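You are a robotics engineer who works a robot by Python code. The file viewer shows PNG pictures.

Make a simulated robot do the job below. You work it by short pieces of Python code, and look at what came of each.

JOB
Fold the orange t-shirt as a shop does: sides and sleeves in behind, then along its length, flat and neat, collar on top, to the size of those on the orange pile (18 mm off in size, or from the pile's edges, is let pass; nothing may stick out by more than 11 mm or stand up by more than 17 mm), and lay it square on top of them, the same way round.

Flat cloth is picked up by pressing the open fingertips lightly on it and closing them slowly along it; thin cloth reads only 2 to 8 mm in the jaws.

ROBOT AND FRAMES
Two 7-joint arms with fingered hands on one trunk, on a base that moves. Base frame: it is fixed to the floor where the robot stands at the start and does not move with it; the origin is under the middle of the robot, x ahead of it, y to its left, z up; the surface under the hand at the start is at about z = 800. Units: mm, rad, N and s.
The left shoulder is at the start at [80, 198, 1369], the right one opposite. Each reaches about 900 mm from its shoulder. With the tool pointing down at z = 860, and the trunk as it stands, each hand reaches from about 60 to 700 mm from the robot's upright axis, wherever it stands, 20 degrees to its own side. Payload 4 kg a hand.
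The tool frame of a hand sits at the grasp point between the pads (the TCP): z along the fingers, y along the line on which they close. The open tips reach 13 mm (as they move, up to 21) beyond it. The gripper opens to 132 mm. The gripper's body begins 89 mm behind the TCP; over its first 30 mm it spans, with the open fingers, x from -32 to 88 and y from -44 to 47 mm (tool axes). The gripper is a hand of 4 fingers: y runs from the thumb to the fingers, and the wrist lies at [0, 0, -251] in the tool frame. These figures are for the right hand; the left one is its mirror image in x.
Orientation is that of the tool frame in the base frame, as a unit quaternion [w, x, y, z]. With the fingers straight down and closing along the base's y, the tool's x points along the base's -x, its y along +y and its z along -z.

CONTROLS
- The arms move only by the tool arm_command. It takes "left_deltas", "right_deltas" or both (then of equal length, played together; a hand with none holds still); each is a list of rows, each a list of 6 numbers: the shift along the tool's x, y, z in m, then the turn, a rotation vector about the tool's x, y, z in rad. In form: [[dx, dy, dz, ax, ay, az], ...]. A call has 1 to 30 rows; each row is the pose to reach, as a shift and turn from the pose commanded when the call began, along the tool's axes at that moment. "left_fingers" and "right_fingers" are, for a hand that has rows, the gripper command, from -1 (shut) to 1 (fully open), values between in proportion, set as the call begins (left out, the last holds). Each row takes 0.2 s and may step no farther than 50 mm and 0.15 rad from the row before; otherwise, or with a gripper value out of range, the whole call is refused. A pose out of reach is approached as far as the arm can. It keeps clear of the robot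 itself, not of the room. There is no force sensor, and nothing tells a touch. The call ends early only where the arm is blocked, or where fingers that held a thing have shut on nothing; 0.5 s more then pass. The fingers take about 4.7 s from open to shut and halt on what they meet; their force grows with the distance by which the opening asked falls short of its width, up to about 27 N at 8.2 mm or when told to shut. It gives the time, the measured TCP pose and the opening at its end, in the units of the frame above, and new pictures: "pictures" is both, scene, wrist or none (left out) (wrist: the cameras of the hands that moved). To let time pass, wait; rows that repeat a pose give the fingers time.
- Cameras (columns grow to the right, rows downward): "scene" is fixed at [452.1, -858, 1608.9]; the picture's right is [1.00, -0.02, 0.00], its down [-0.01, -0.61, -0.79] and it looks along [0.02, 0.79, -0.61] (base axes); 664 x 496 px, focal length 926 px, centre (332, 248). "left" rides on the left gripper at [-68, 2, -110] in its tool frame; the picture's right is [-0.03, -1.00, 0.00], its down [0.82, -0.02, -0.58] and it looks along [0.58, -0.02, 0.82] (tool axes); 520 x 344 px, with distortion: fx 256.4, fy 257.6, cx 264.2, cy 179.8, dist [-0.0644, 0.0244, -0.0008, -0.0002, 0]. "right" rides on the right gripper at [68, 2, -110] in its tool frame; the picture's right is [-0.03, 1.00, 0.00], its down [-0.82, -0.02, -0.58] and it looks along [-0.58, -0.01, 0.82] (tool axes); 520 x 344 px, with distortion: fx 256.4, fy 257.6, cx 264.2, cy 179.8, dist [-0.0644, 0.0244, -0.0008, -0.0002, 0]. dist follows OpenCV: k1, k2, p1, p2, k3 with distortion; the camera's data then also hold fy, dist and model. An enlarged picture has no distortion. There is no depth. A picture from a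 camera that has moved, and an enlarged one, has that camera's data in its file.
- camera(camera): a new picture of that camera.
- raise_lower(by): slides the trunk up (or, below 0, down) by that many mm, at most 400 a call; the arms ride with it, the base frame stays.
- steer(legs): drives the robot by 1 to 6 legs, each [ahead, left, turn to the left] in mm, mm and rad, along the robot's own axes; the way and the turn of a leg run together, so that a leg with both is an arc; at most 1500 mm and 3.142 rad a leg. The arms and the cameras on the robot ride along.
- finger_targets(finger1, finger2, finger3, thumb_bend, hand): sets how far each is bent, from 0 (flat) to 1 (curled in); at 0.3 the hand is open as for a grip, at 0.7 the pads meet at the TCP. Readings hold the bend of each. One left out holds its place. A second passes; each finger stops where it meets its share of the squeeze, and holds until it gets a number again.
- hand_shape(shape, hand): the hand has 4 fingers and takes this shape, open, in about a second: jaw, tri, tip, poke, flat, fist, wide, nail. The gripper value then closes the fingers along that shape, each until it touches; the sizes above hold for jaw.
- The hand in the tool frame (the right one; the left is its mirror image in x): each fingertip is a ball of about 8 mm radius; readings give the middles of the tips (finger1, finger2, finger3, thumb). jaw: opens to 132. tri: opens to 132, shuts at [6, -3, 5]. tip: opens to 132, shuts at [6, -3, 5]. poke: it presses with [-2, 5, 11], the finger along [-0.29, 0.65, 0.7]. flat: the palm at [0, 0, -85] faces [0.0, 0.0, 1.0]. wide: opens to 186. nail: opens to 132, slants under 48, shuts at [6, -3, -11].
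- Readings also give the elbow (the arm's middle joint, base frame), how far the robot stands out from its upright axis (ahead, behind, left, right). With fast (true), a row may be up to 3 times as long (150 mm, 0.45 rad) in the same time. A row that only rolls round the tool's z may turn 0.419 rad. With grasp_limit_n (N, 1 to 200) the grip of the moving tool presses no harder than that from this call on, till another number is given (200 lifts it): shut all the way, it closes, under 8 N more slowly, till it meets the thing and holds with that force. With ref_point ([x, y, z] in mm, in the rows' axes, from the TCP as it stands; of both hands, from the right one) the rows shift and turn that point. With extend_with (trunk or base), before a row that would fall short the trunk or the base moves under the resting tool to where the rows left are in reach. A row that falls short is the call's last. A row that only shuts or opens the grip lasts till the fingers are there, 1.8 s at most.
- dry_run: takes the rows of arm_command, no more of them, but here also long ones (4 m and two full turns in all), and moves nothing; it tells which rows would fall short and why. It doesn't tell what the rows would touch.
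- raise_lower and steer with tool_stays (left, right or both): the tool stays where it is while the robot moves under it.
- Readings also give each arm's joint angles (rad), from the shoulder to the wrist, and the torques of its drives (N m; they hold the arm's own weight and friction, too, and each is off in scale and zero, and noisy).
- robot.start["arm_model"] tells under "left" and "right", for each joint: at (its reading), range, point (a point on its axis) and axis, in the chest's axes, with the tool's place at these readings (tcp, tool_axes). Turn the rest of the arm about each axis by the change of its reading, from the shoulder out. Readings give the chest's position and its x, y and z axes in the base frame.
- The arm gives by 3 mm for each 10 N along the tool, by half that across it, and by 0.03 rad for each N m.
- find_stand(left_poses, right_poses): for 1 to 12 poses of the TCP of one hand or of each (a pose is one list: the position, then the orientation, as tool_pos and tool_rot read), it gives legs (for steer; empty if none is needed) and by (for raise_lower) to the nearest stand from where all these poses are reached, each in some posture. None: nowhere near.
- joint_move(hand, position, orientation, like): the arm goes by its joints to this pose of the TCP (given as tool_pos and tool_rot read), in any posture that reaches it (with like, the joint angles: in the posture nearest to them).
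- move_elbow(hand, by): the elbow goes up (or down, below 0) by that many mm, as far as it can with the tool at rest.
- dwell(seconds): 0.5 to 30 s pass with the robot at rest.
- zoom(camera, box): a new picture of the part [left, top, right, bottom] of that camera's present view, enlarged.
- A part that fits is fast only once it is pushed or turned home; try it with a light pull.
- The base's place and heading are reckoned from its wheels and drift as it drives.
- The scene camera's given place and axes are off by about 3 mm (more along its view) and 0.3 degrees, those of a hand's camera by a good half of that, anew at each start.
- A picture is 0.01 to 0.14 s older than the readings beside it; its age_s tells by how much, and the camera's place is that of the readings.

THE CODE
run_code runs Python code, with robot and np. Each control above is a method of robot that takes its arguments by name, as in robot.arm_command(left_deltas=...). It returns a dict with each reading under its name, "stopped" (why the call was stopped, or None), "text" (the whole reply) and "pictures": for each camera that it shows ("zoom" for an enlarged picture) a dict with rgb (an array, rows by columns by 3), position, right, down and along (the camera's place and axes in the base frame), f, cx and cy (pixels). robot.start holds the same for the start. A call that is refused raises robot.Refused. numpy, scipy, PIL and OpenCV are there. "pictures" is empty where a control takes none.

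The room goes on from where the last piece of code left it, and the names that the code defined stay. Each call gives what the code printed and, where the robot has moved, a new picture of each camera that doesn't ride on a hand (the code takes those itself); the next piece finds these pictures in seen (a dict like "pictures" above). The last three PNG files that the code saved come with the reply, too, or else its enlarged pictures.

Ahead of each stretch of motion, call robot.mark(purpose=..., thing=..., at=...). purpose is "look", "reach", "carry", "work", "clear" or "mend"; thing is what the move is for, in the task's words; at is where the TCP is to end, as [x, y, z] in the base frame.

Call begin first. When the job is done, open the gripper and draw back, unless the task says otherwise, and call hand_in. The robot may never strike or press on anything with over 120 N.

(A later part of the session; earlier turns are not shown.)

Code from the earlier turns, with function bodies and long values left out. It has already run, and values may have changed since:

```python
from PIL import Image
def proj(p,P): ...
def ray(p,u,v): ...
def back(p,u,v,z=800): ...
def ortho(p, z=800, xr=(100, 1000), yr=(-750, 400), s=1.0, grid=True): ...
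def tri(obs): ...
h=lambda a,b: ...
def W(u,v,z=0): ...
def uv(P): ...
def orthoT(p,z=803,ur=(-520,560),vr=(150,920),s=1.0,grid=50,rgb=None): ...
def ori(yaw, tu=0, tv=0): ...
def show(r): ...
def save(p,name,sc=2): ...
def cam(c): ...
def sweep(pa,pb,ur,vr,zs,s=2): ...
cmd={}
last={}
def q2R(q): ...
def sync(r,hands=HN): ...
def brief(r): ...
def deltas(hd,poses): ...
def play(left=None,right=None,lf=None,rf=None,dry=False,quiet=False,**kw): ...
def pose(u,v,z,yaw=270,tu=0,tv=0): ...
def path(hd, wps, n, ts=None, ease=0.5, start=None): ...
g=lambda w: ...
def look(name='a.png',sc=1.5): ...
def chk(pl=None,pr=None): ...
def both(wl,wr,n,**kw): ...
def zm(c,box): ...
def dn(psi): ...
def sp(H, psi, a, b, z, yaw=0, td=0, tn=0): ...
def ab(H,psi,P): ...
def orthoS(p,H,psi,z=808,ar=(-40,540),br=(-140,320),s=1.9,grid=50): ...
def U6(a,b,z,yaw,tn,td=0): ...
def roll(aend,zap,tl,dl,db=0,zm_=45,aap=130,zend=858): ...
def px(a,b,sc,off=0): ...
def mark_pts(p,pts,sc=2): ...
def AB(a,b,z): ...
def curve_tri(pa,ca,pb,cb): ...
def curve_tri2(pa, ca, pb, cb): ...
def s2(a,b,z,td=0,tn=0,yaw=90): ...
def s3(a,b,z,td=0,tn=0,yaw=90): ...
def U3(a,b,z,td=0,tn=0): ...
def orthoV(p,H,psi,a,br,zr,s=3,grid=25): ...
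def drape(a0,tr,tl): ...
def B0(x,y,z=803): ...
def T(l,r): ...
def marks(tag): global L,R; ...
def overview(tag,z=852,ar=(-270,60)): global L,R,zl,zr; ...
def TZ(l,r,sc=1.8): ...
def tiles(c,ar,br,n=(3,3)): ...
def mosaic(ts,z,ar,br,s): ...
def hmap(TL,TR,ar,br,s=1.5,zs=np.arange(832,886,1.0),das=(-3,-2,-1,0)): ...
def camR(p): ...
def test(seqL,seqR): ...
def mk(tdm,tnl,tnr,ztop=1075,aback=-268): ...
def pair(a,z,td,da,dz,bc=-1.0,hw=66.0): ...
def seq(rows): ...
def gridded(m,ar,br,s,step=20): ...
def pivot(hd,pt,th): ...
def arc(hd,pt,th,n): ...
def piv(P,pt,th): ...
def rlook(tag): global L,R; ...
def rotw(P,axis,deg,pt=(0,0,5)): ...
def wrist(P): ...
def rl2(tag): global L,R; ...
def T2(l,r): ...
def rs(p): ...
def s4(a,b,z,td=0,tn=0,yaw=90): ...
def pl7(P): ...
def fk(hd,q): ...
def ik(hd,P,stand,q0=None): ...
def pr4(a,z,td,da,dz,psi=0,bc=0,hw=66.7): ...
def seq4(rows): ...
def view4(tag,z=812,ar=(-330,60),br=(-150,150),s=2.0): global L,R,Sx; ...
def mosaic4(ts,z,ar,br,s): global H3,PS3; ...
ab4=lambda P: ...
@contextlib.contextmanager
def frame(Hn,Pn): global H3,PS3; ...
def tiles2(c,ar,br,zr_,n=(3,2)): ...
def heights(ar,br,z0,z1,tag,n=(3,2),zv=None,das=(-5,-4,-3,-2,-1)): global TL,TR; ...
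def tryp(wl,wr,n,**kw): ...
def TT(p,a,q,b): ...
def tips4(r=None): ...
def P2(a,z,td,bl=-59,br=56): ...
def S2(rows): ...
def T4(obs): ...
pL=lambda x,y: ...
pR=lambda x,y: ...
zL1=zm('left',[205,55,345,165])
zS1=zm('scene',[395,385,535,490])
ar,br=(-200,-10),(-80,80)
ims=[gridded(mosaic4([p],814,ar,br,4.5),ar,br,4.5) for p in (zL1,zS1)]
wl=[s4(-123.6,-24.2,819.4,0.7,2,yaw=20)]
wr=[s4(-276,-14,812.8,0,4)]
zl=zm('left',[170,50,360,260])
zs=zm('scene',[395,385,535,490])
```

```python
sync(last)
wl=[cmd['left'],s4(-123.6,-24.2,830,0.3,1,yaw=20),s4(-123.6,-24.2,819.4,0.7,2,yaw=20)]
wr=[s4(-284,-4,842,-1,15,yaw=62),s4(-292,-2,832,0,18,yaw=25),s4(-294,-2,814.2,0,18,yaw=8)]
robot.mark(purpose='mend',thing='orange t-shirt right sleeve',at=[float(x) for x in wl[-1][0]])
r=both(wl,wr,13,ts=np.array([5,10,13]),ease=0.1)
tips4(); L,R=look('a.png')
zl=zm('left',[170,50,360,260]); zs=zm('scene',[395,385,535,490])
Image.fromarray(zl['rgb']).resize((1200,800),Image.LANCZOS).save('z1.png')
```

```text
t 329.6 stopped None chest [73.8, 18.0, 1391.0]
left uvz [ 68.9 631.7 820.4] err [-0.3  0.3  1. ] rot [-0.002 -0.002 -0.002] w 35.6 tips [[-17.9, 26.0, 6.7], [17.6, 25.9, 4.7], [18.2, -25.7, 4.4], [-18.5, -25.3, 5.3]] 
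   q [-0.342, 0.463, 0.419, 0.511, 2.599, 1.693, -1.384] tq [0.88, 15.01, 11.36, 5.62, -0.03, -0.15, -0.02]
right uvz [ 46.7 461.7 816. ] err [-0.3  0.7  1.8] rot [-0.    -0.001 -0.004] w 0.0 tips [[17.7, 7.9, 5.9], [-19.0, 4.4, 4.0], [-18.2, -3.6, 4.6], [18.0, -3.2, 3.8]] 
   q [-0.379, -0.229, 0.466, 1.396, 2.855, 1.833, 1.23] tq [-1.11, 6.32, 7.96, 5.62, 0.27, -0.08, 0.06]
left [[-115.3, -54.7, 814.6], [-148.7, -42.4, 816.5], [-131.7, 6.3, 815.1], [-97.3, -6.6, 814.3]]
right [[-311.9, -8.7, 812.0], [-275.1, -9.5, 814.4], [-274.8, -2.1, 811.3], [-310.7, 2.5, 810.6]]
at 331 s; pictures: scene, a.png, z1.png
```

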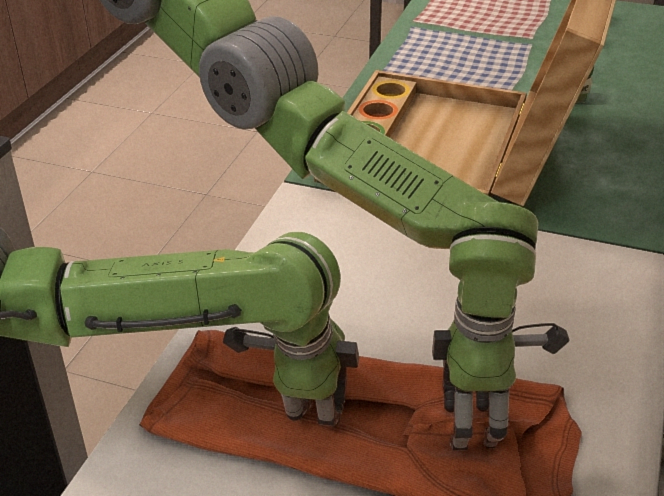

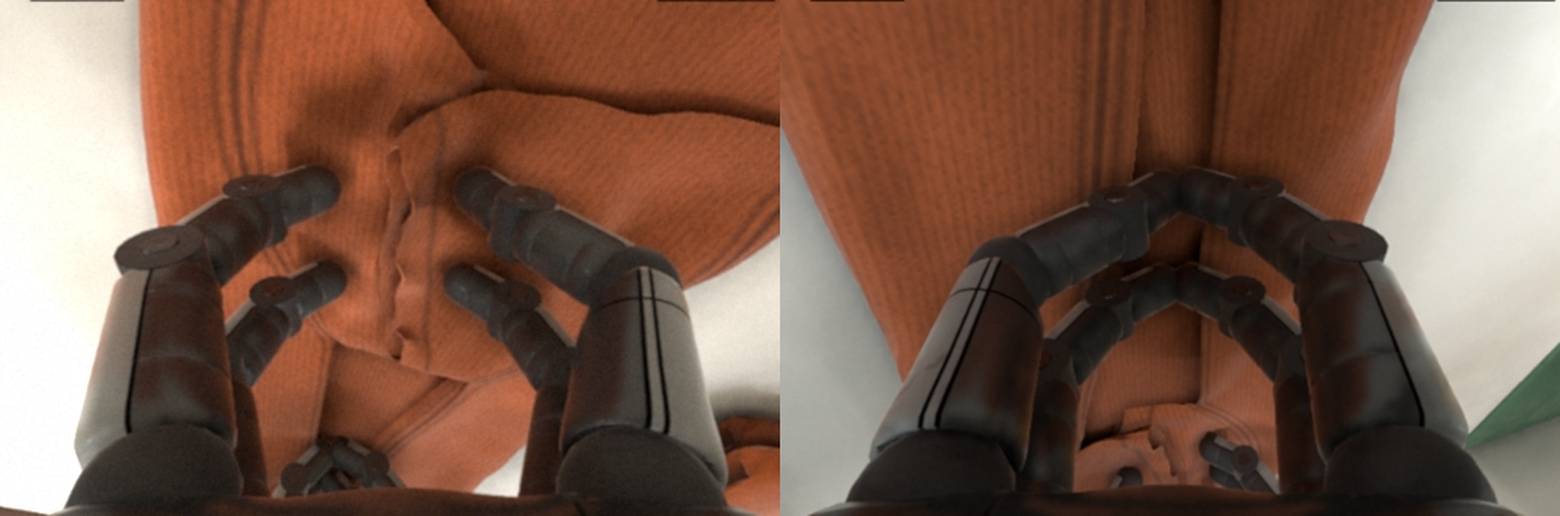

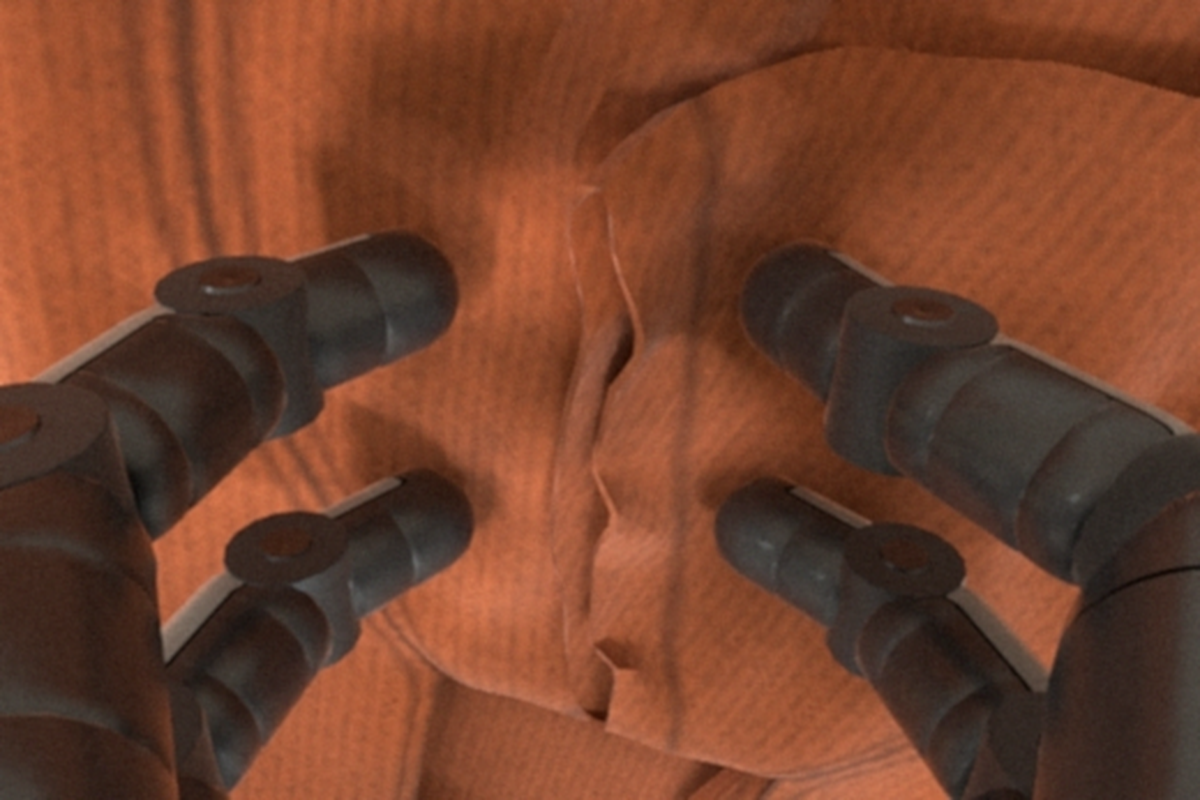

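```python
wl=[s4(-123.6+0.34*17,-24.2+0.94*17,820.8,1,3.5,yaw=20)]
pl=path('left',wl,6,ease=0)+[wl[0]]*2
ok,t=chk(pl,[cmd['right']]*8); print(ok,t)
if ok:
    robot.mark(purpose='mend',thing='orange t-shirt right sleeve',at=[float(x) for x in wl[-1][0]])
    r=play(pl,[cmd['right']]*8,lf=-1)
    tips4(); L,R=look('a.png')
    zl=zm('left',[170,50,360,260]); zr=zm('right',[200,250,340,344])
    Image.fromarray(zl['rgb']).resize((1200,800),Image.LANCZOS).save('z1.png'); Image.fromarray(zr['rgb']).resize((1000,667),Image.LANCZOS).save('z2.png')
```

```text
True 
t 334.6 stopped None chest [74.0, 18.2, 1390.9]
left uvz [ 52.8 637.2 821.4] err [-0.4 -0.   0.6] rot [-0.001  0.001 -0.004] w 0.0 tips [[-18.2, 9.4, 6.6], [17.8, 9.6, 6.0], [18.2, -7.4, 7.4], [-18.3, -8.2, 5.7]] 
   q [-0.38, 0.585, 0.323, 0.44, 2.588, 1.658, -1.326] tq [0.54, 16.51, 11.3, 5.19, 0.08, -0.08, 0.0]
right uvz [ 47.2 461.9 816.3] err [0.2 0.9 2.1] rot [ 0.     0.001 -0.004] w 0.0 tips [[17.6, 8.2, 5.7], [-19.0, 4.4, 4.0], [-18.2, -3.6, 4.6], [17.8, -2.0, 5.4]] 
   q [-0.379, -0.229, 0.466, 1.395, 2.855, 1.834, 1.229] tq [-0.62, 5.7, 8.1, 5.82, 0.12, 0.01, -0.02]
left [[-104.0, -23.2, 815.5], [-137.9, -11.2, 815.9], [-132.6, 4.8, 813.4], [-97.9, -6.6, 815.3]]
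right [[-311.6, -9.5, 812.6], [-274.9, -10.1, 814.7], [-274.6, -2.6, 811.6], [-310.5, 0.3, 809.8]]
at 335 s; pictures: scene, a.png, z1.png, z2.png
```

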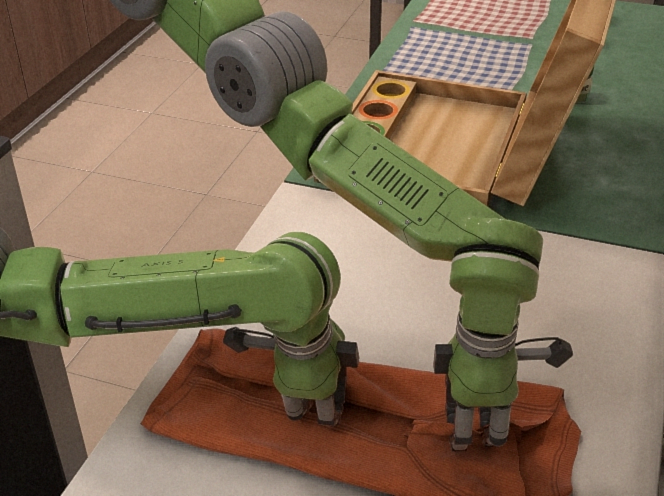

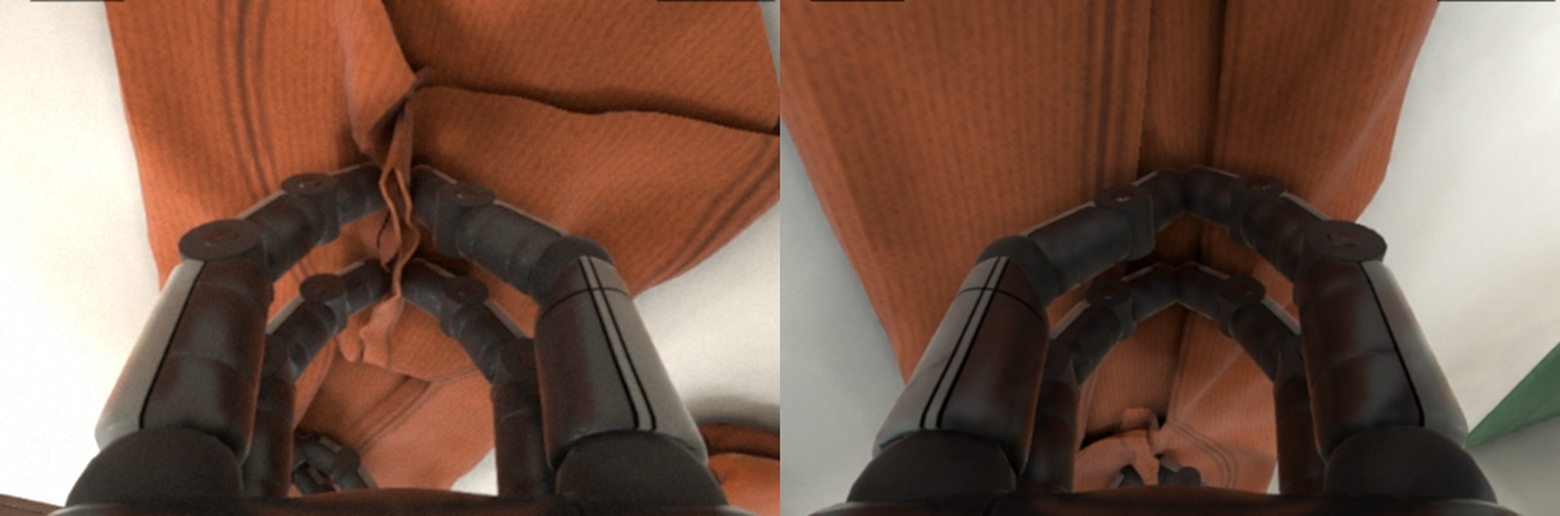

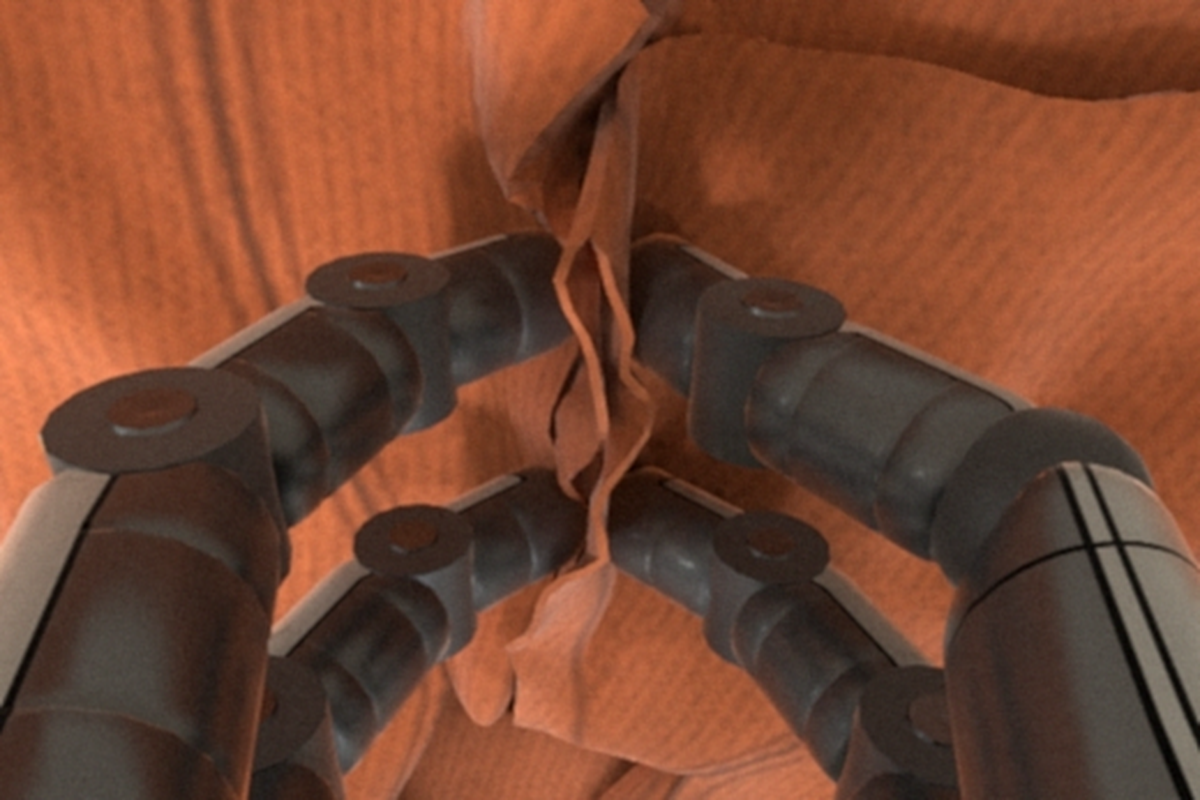

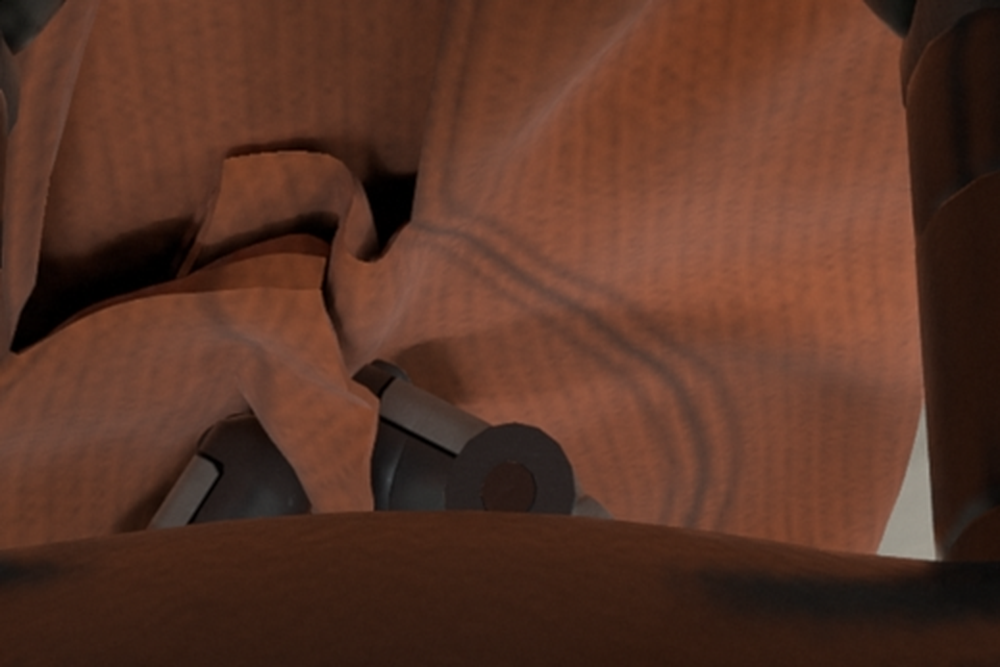

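```python
wl=[s4(-121,-13,845,0,0,yaw=22)]
robot.mark(purpose='mend',thing='orange t-shirt right sleeve',at=[float(x) for x in wl[-1][0]])
pl=path('left',wl,4); ok,t=chk(pl,[cmd['right']]*4); print(ok,t)
if ok:
    r=play(pl,[cmd['right']]*4)
    tips4(); L,R=look('a.png')
    zl=zm('left',[150,30,380,260]); zs=zm('scene',[380,370,560,496])
    Image.fromarray(zl['rgb']).resize((1200,800),Image.LANCZOS).save('z1.png'); Image.fromarray(zs['rgb']).resize((1100,822),Image.LANCZOS).save('z2.png')
```

```text
True 
t 336.6 stopped None chest [74.3, 18.2, 1390.9]
left uvz [ 57.8 633.5 845.1] err [-0.2 -0.5  0.1] rot [-0.004  0.001  0.003] w 0.0 tips [[-17.2, 8.6, 6.0], [18.0, 7.8, 6.4], [18.4, -6.5, 5.7], [-18.5, -6.9, 6.2]] 
   q [-0.349, 0.403, 0.506, 0.567, 2.588, 1.775, -1.379] tq [0.6, 16.72, 13.14, 6.27, 0.05, -0.09, -0.01]
right uvz [ 47.2 461.9 816.3] err [0.2 0.9 2.1] rot [ 0.     0.001 -0.004] w 0.0 tips [[17.6, 8.2, 5.7], [-19.0, 4.4, 4.0], [-18.2, -3.6, 4.6], [17.8, -2.0, 5.4]] 
   q [-0.379, -0.229, 0.468, 1.396, 2.854, 1.834, 1.229] tq [-0.62, 5.67, 7.93, 5.68, 0.12, -0.08, 0.02]
left [[-108.7, -27.2, 839.2], [-141.0, -13.2, 838.6], [-136.0, 0.2, 839.3], [-101.7, -13.4, 839.0]]
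right [[-311.6, -9.5, 812.6], [-274.9, -10.1, 814.7], [-274.6, -2.6, 811.6], [-310.5, 0.3, 809.8]]
at 337 s; pictures: scene, a.png, z1.png, z2.png
```

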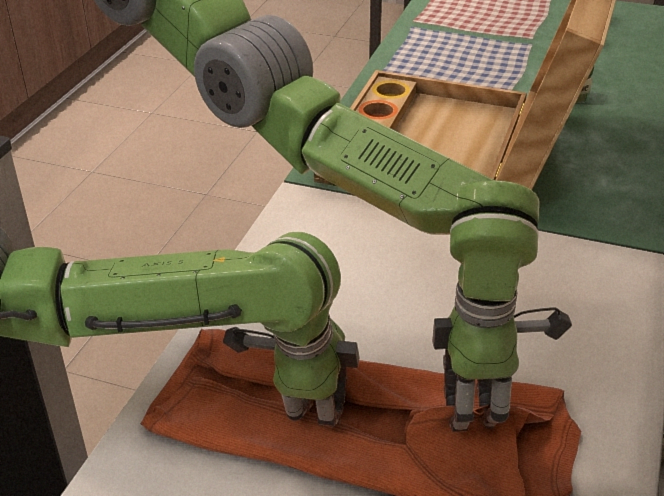

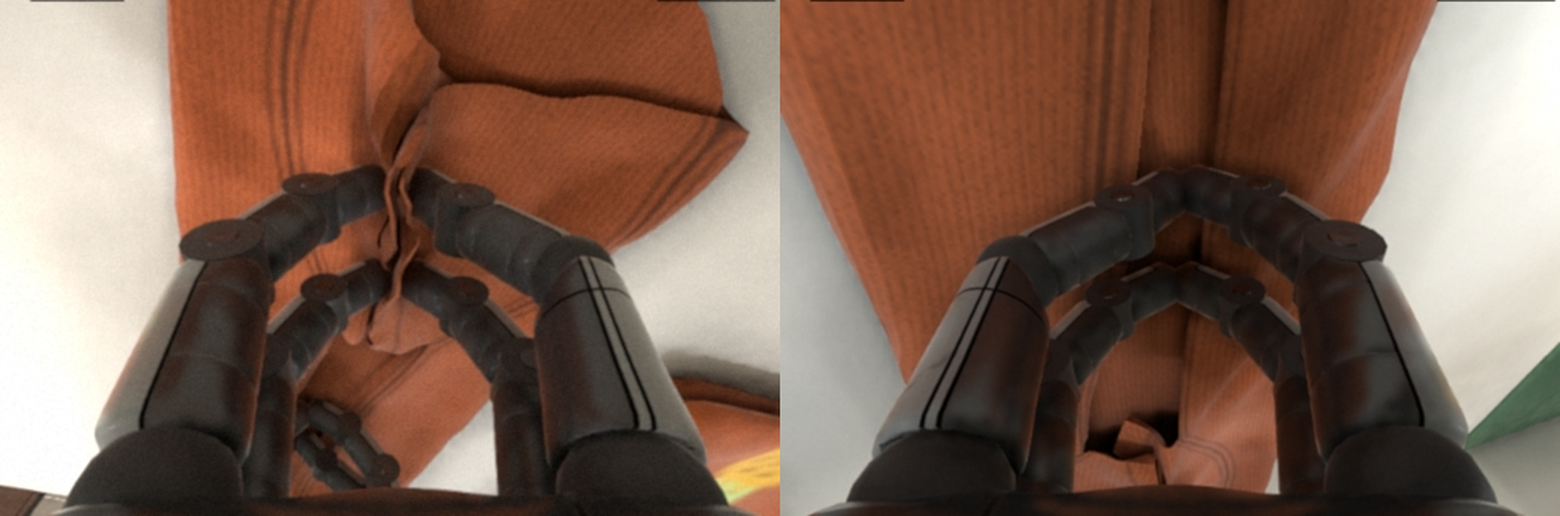

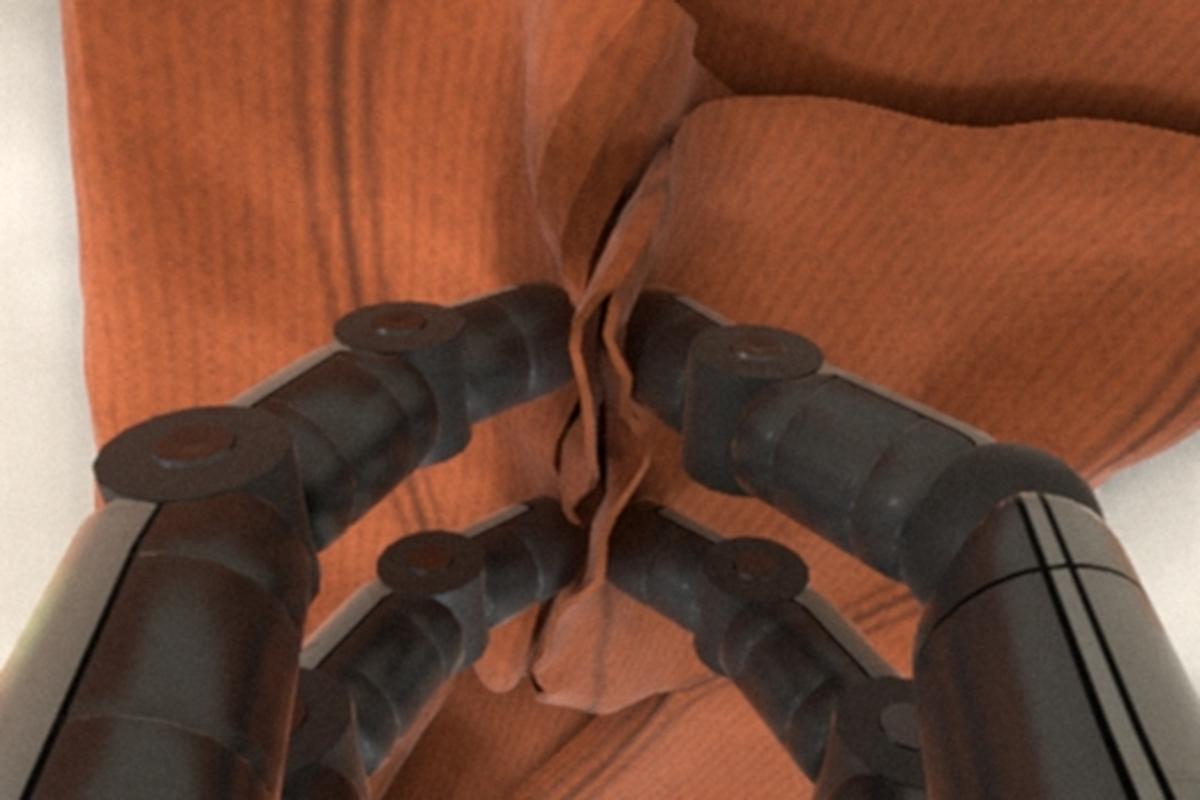

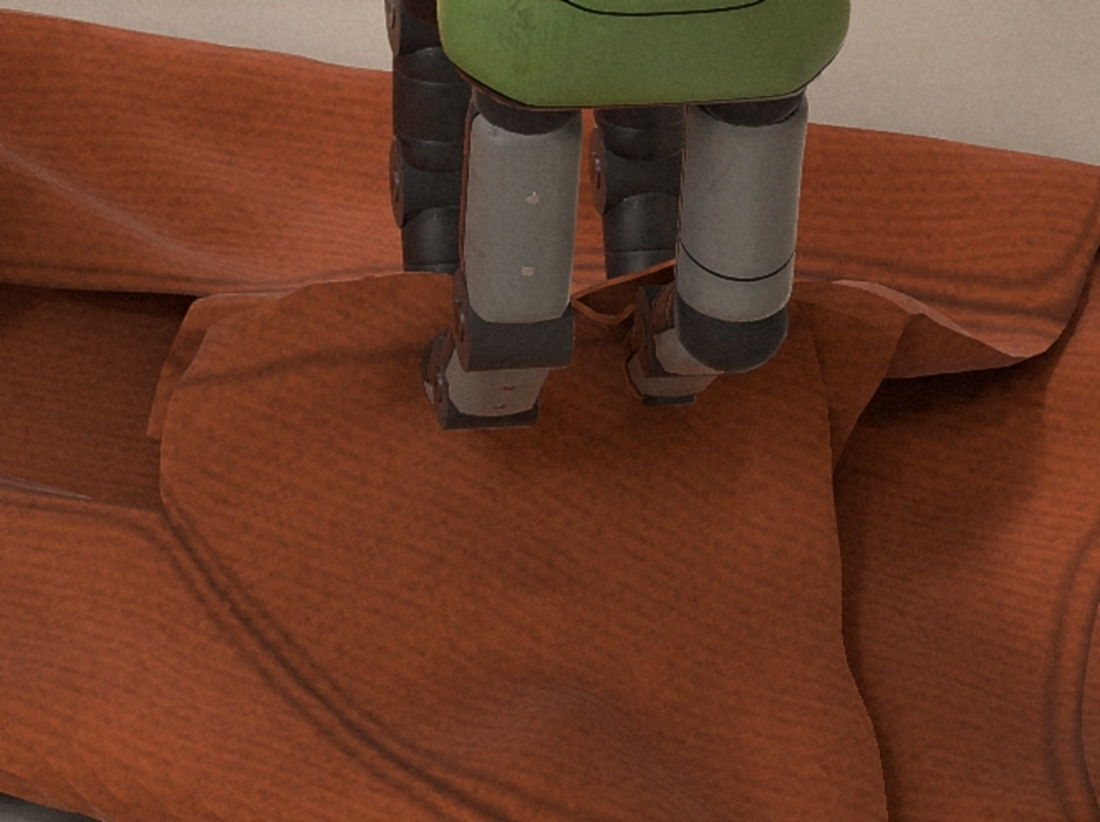

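```python
view4('a',z=810,ar=(-340,20),s=2.2)
print(last['left_bend'])
```

```text
[0.69, 0.69, 0.7, 0.7]
at 337 s; pictures: a.png, ao.png
```

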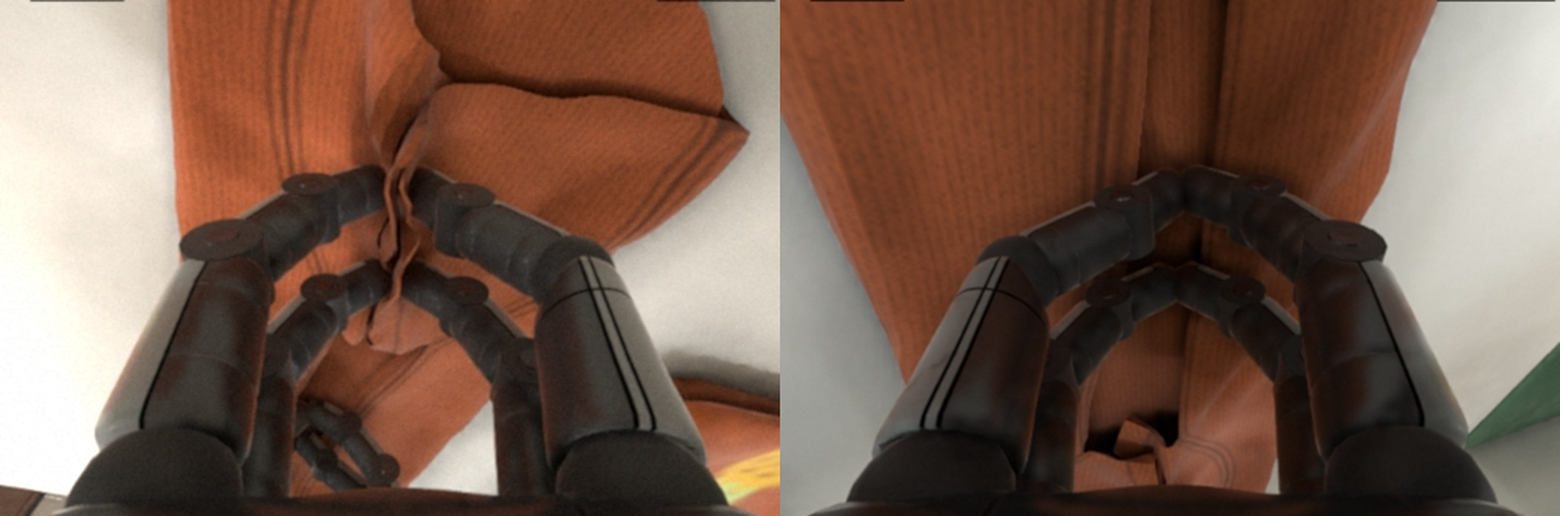

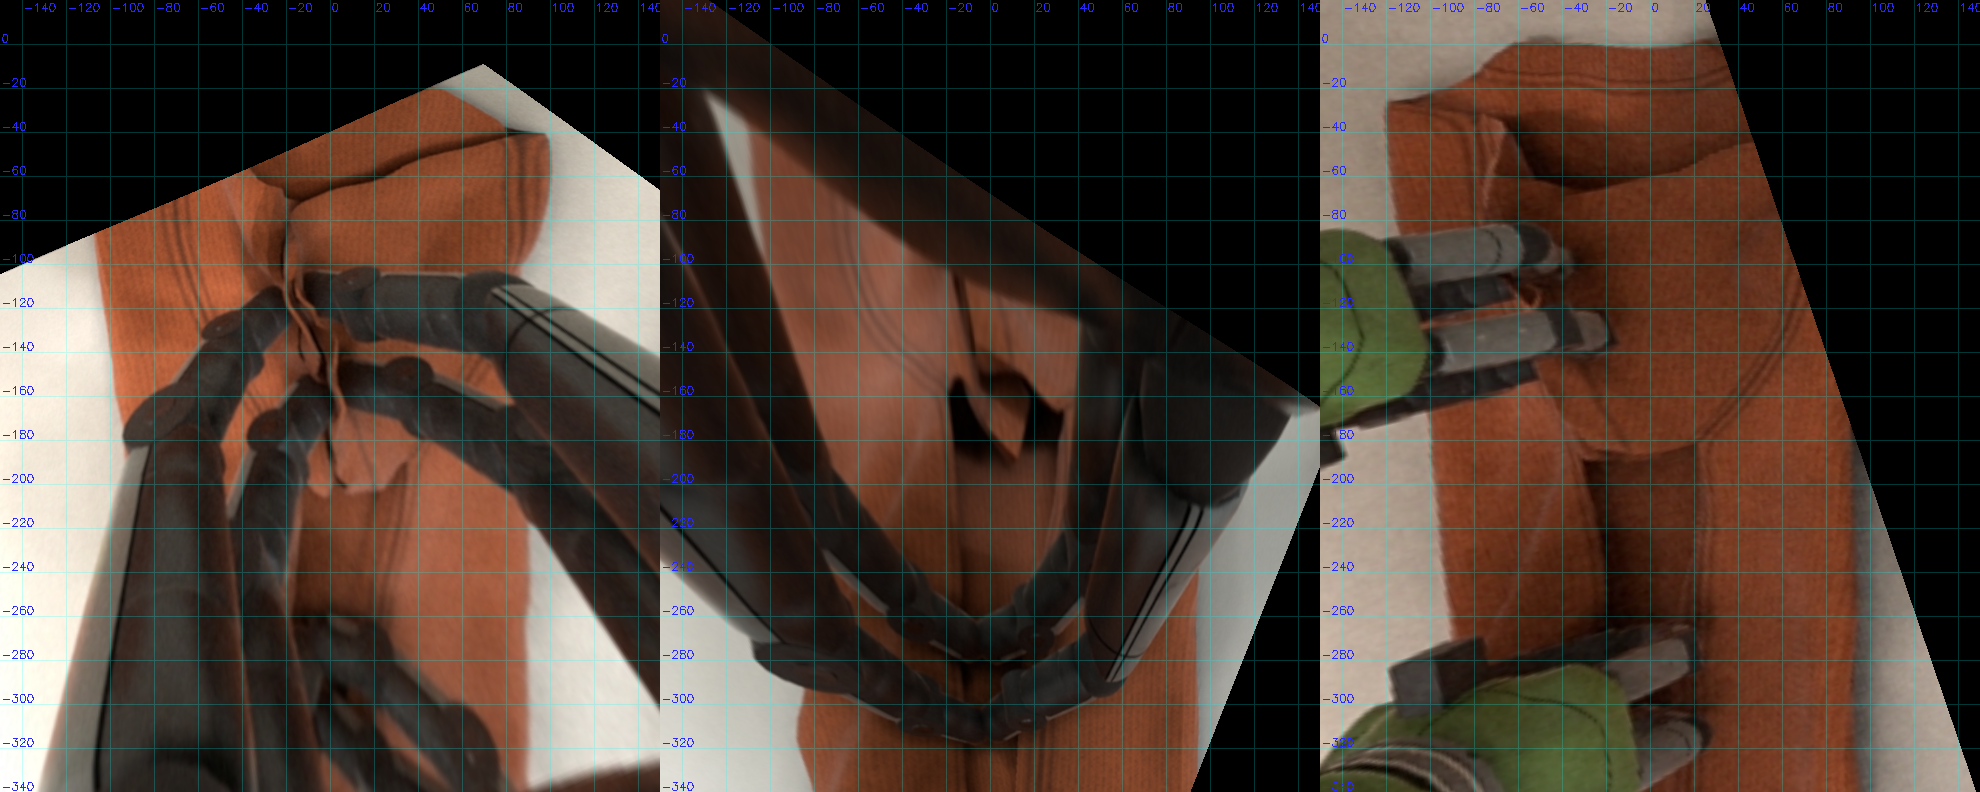

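```python
robot.mark(purpose='mend',thing='orange t-shirt right sleeve',at=[float(x) for x in cmd['left'][0]])
r=robot.finger_targets(finger2=0.6,hand='left'); last.update(r); brief(r); tips4(); print(r['left_bend'])
L,R=look('a.png')
zl=zm('left',[190,60,340,250]); zr=zm('right',[190,240,340,344])
Image.fromarray(zl['rgb']).resize((1200,800),Image.LANCZOS).save('z1.png'); Image.fromarray(zr['rgb']).resize((1000,667),Image.LANCZOS).save('z2.png')
```

```text
t 338.4 stopped None chest [74.4, 18.1, 1390.9]
left uvz [ 57.7 633.9 845. ] err [-0.3 -0.1  0. ] rot [-0.004  0.001  0.003] w 1.3 tips [[-17.2, 8.6, 6.0], [18.7, 25.6, 6.0], [18.6, 12.6, -3.3], [-18.5, -6.9, 6.2]] 
   q [-0.349, 0.407, 0.504, 0.565, 2.588, 1.775, -1.377] tq [0.46, 16.44, 12.89, 6.45, -0.04, -0.01, -0.04]
right uvz [ 47.2 462.  816.3] err [0.2 1.  2.1] rot [ 0.     0.001 -0.004] w 0.0 tips [[17.6, 8.2, 5.7], [-19.0, 4.4, 4.0], [-18.2, -3.6, 4.6], [17.8, -2.0, 5.4]] 
   q [-0.379, -0.229, 0.468, 1.396, 2.854, 1.834, 1.229] tq [-0.54, 5.77, 8.09, 5.59, 0.11, -0.12, -0.02]
left [[-108.4, -27.2, 839.1], [-148.1, -29.3, 838.9], [-143.1, -17.3, 848.2], [-101.3, -13.3, 838.9]]
right [[-311.5, -9.4, 812.6], [-274.7, -10.0, 814.7], [-274.4, -2.5, 811.6], [-310.3, 0.3, 809.8]]
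[0.69, 0.59, 0.8, 0.7]
at 338 s; pictures: scene, a.png, z1.png, z2.png
```

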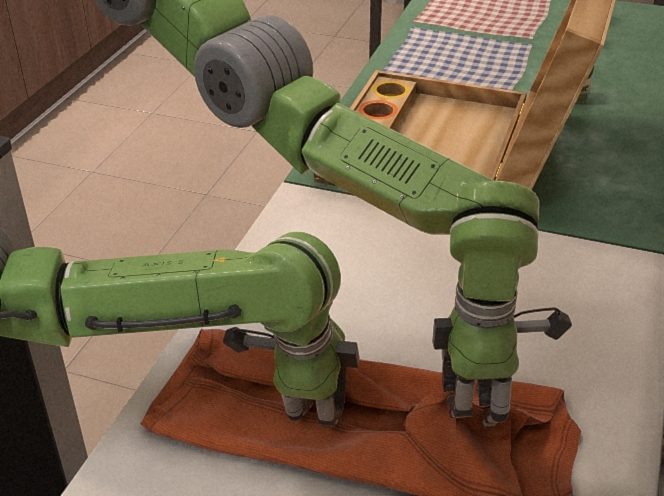

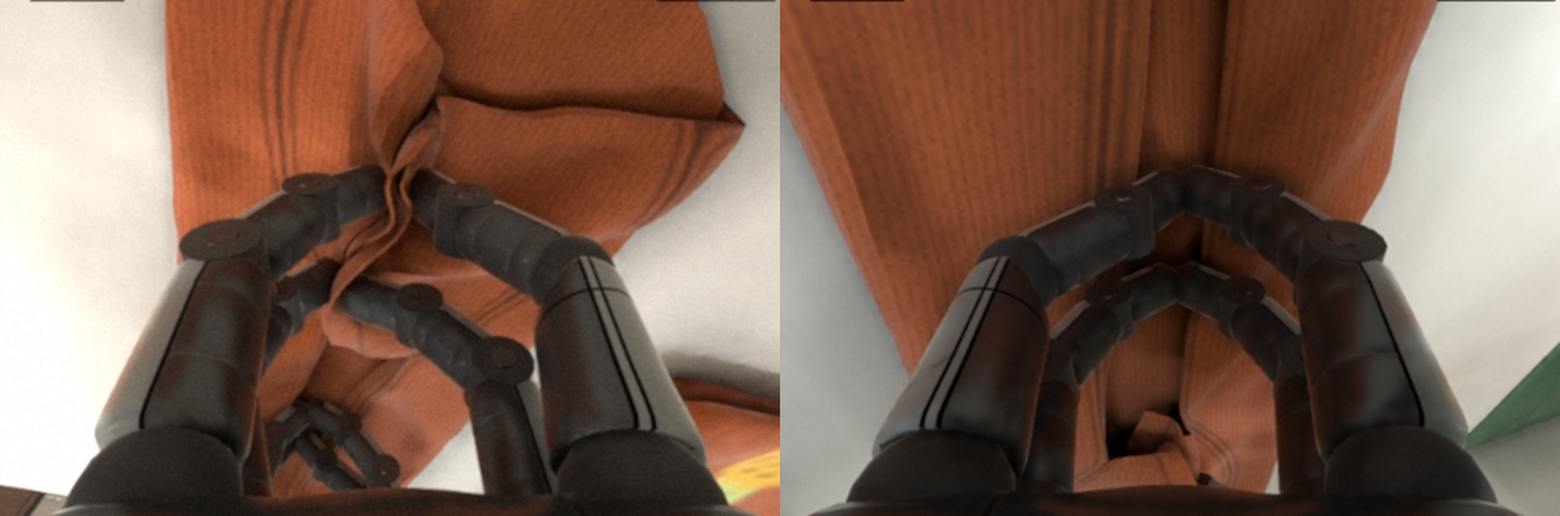

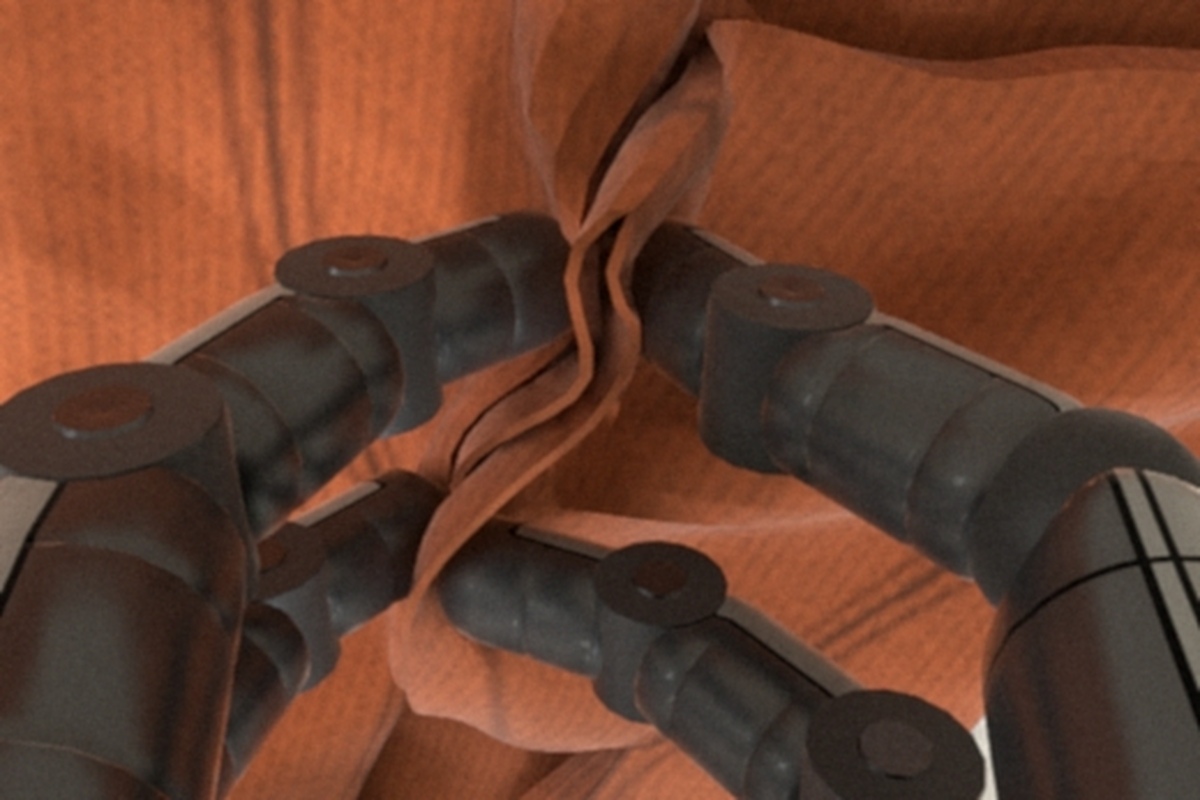

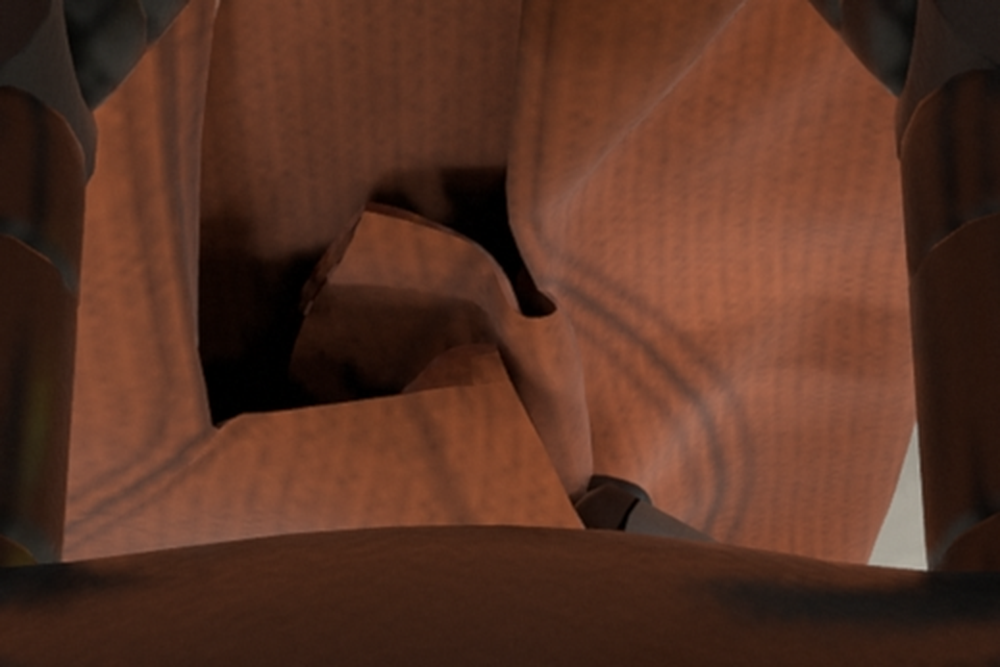

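```python
r=robot.finger_targets(finger3=0.69,hand='left'); last.update(r); tips4(); print(r['left_bend'],r['left_fingertips'])
L,R=look('a.png')
zl=zm('left',[190,60,340,250]); zr=zm('right',[190,240,340,344])
Image.fromarray(zl['rgb']).resize((1200,800),Image.LANCZOS).save('z1.png'); Image.fromarray(zr['rgb']).resize((1000,667),Image.LANCZOS).save('z2.png')
```

```text
left [[-108.4, -27.1, 839.1], [-147.8, -29.3, 839.1], [-135.4, 1.4, 839.4], [-101.3, -13.2, 838.9]]
right [[-311.5, -9.4, 812.6], [-274.7, -10.0, 814.7], [-274.4, -2.5, 811.6], [-310.3, 0.3, 809.8]]
[0.69, 0.59, 0.7, 0.7] [[-17.2, 8.6, 6.0], [18.5, 25.4, 5.8], [18.6, -7.7, 5.5], [-18.5, -6.9, 6.2]]
at 340 s; pictures: scene, a.png, z1.png, z2.png
```

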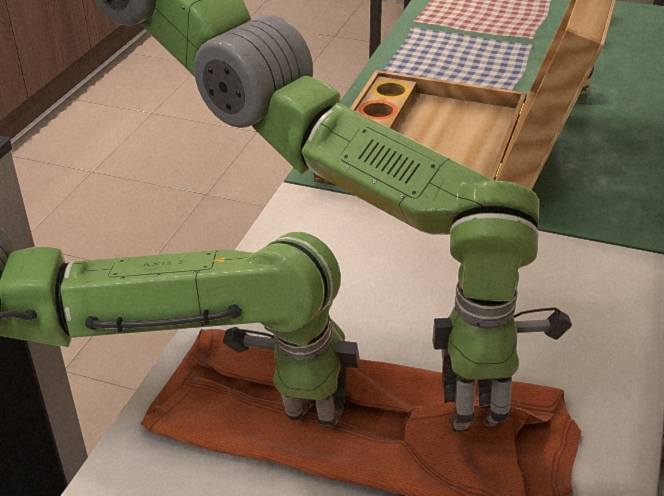

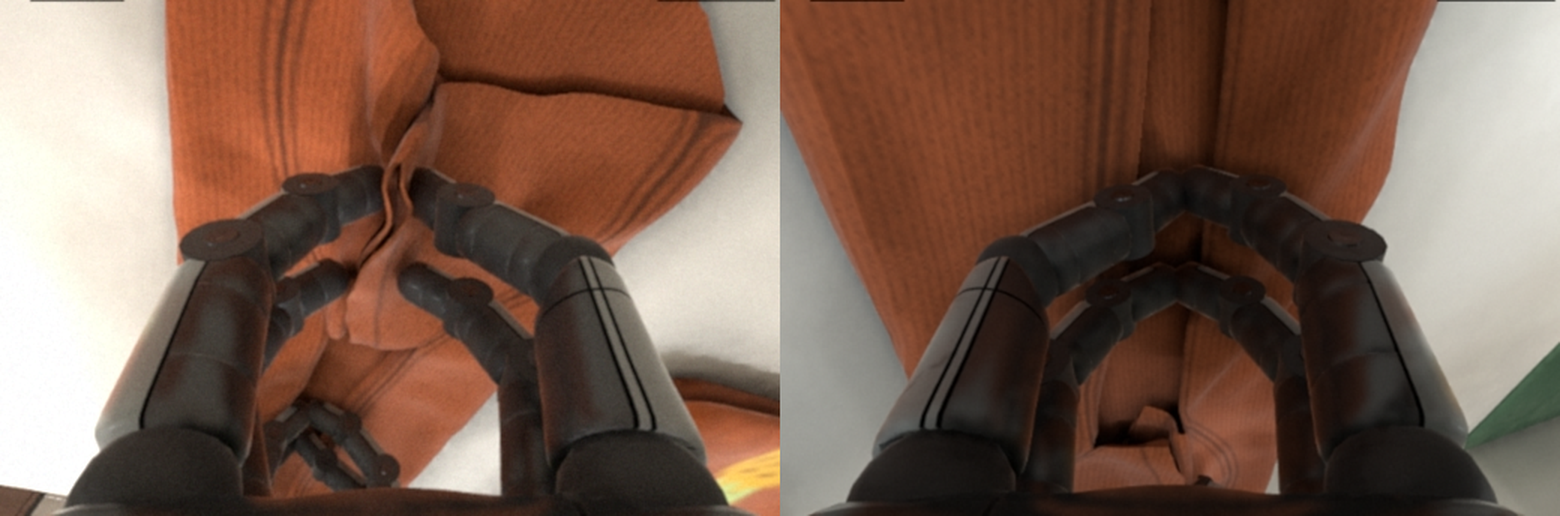

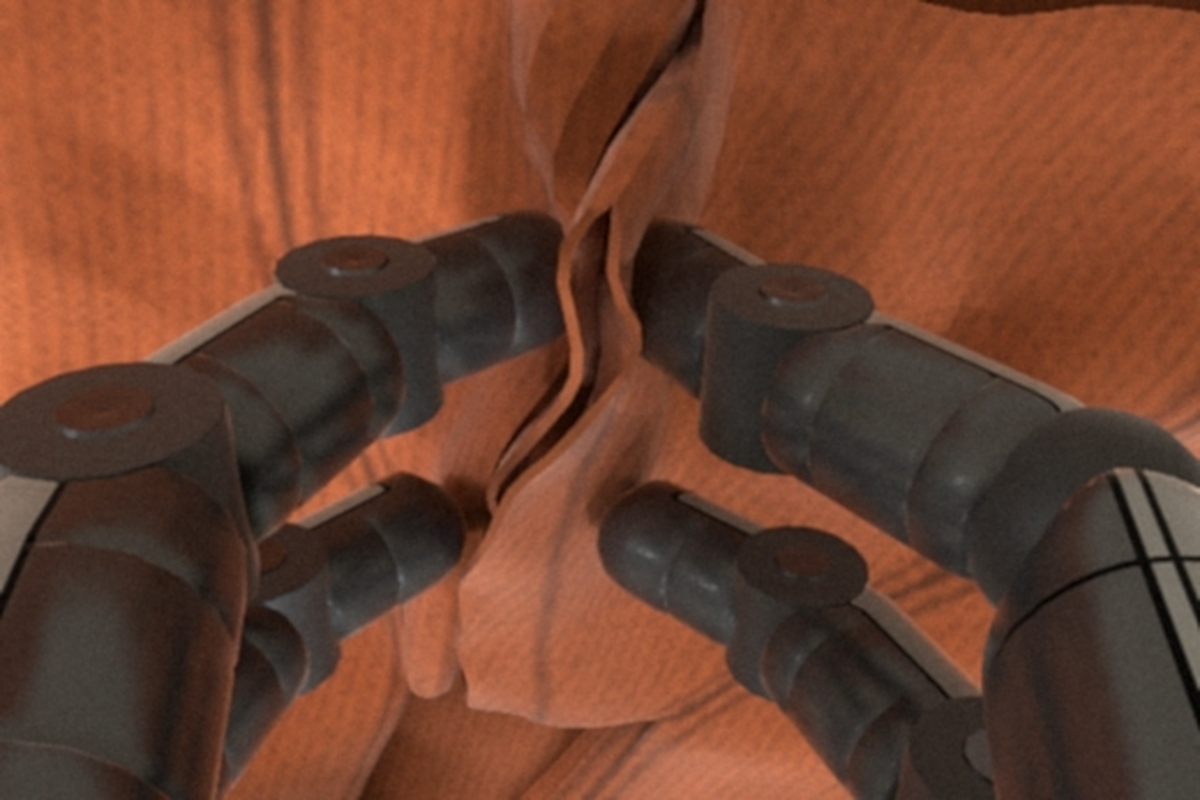

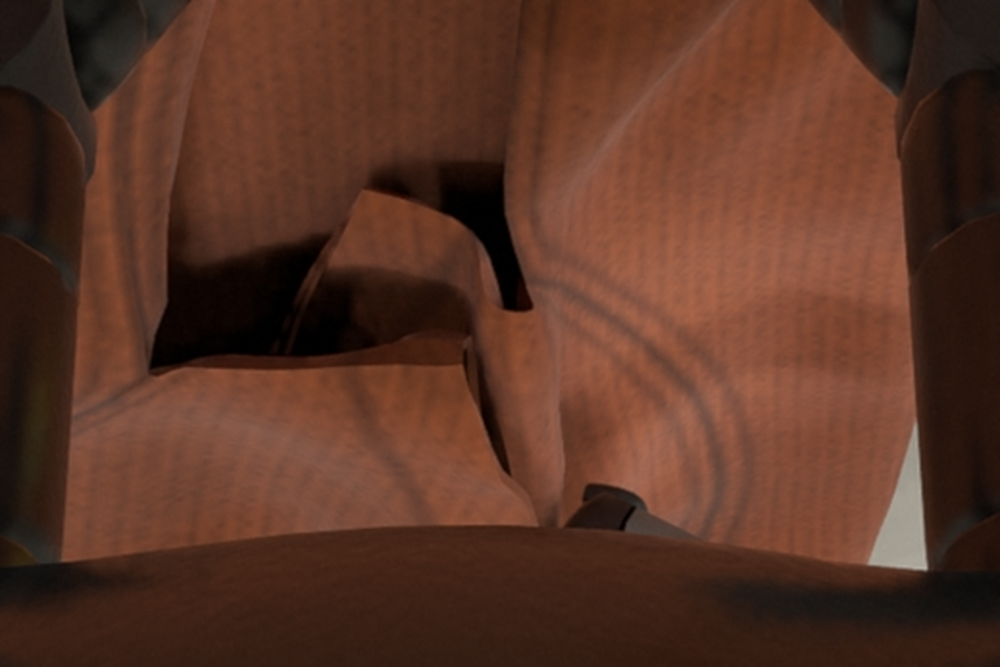

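```python
r=robot.finger_targets(finger2=0.8,hand='left'); last.update(r); tips4(); print(r['left_bend'],r['left_fingertips'])
L,R=look('a.png')
zl=zm('left',[190,60,340,250]); zr=zm('right',[190,240,340,344])
Image.fromarray(zl['rgb']).resize((1200,800),Image.LANCZOS).save('z1.png'); Image.fromarray(zr['rgb']).resize((1000,667),Image.LANCZOS).save('z2.png')
```

```text
left [[-108.4, -27.1, 839.1], [-138.6, -9.8, 846.3], [-134.5, 3.5, 839.5], [-101.3, -13.2, 838.9]]
right [[-311.5, -9.4, 812.6], [-274.7, -10.0, 814.7], [-274.4, -2.5, 811.6], [-310.3, 0.3, 809.8]]
[0.69, 0.73, 0.69, 0.7] [[-17.2, 8.6, 6.0], [17.3, 3.9, -1.4], [18.5, -10.0, 5.4], [-18.5, -6.9, 6.2]]
at 342 s; pictures: scene, a.png, z1.png, z2.png
```

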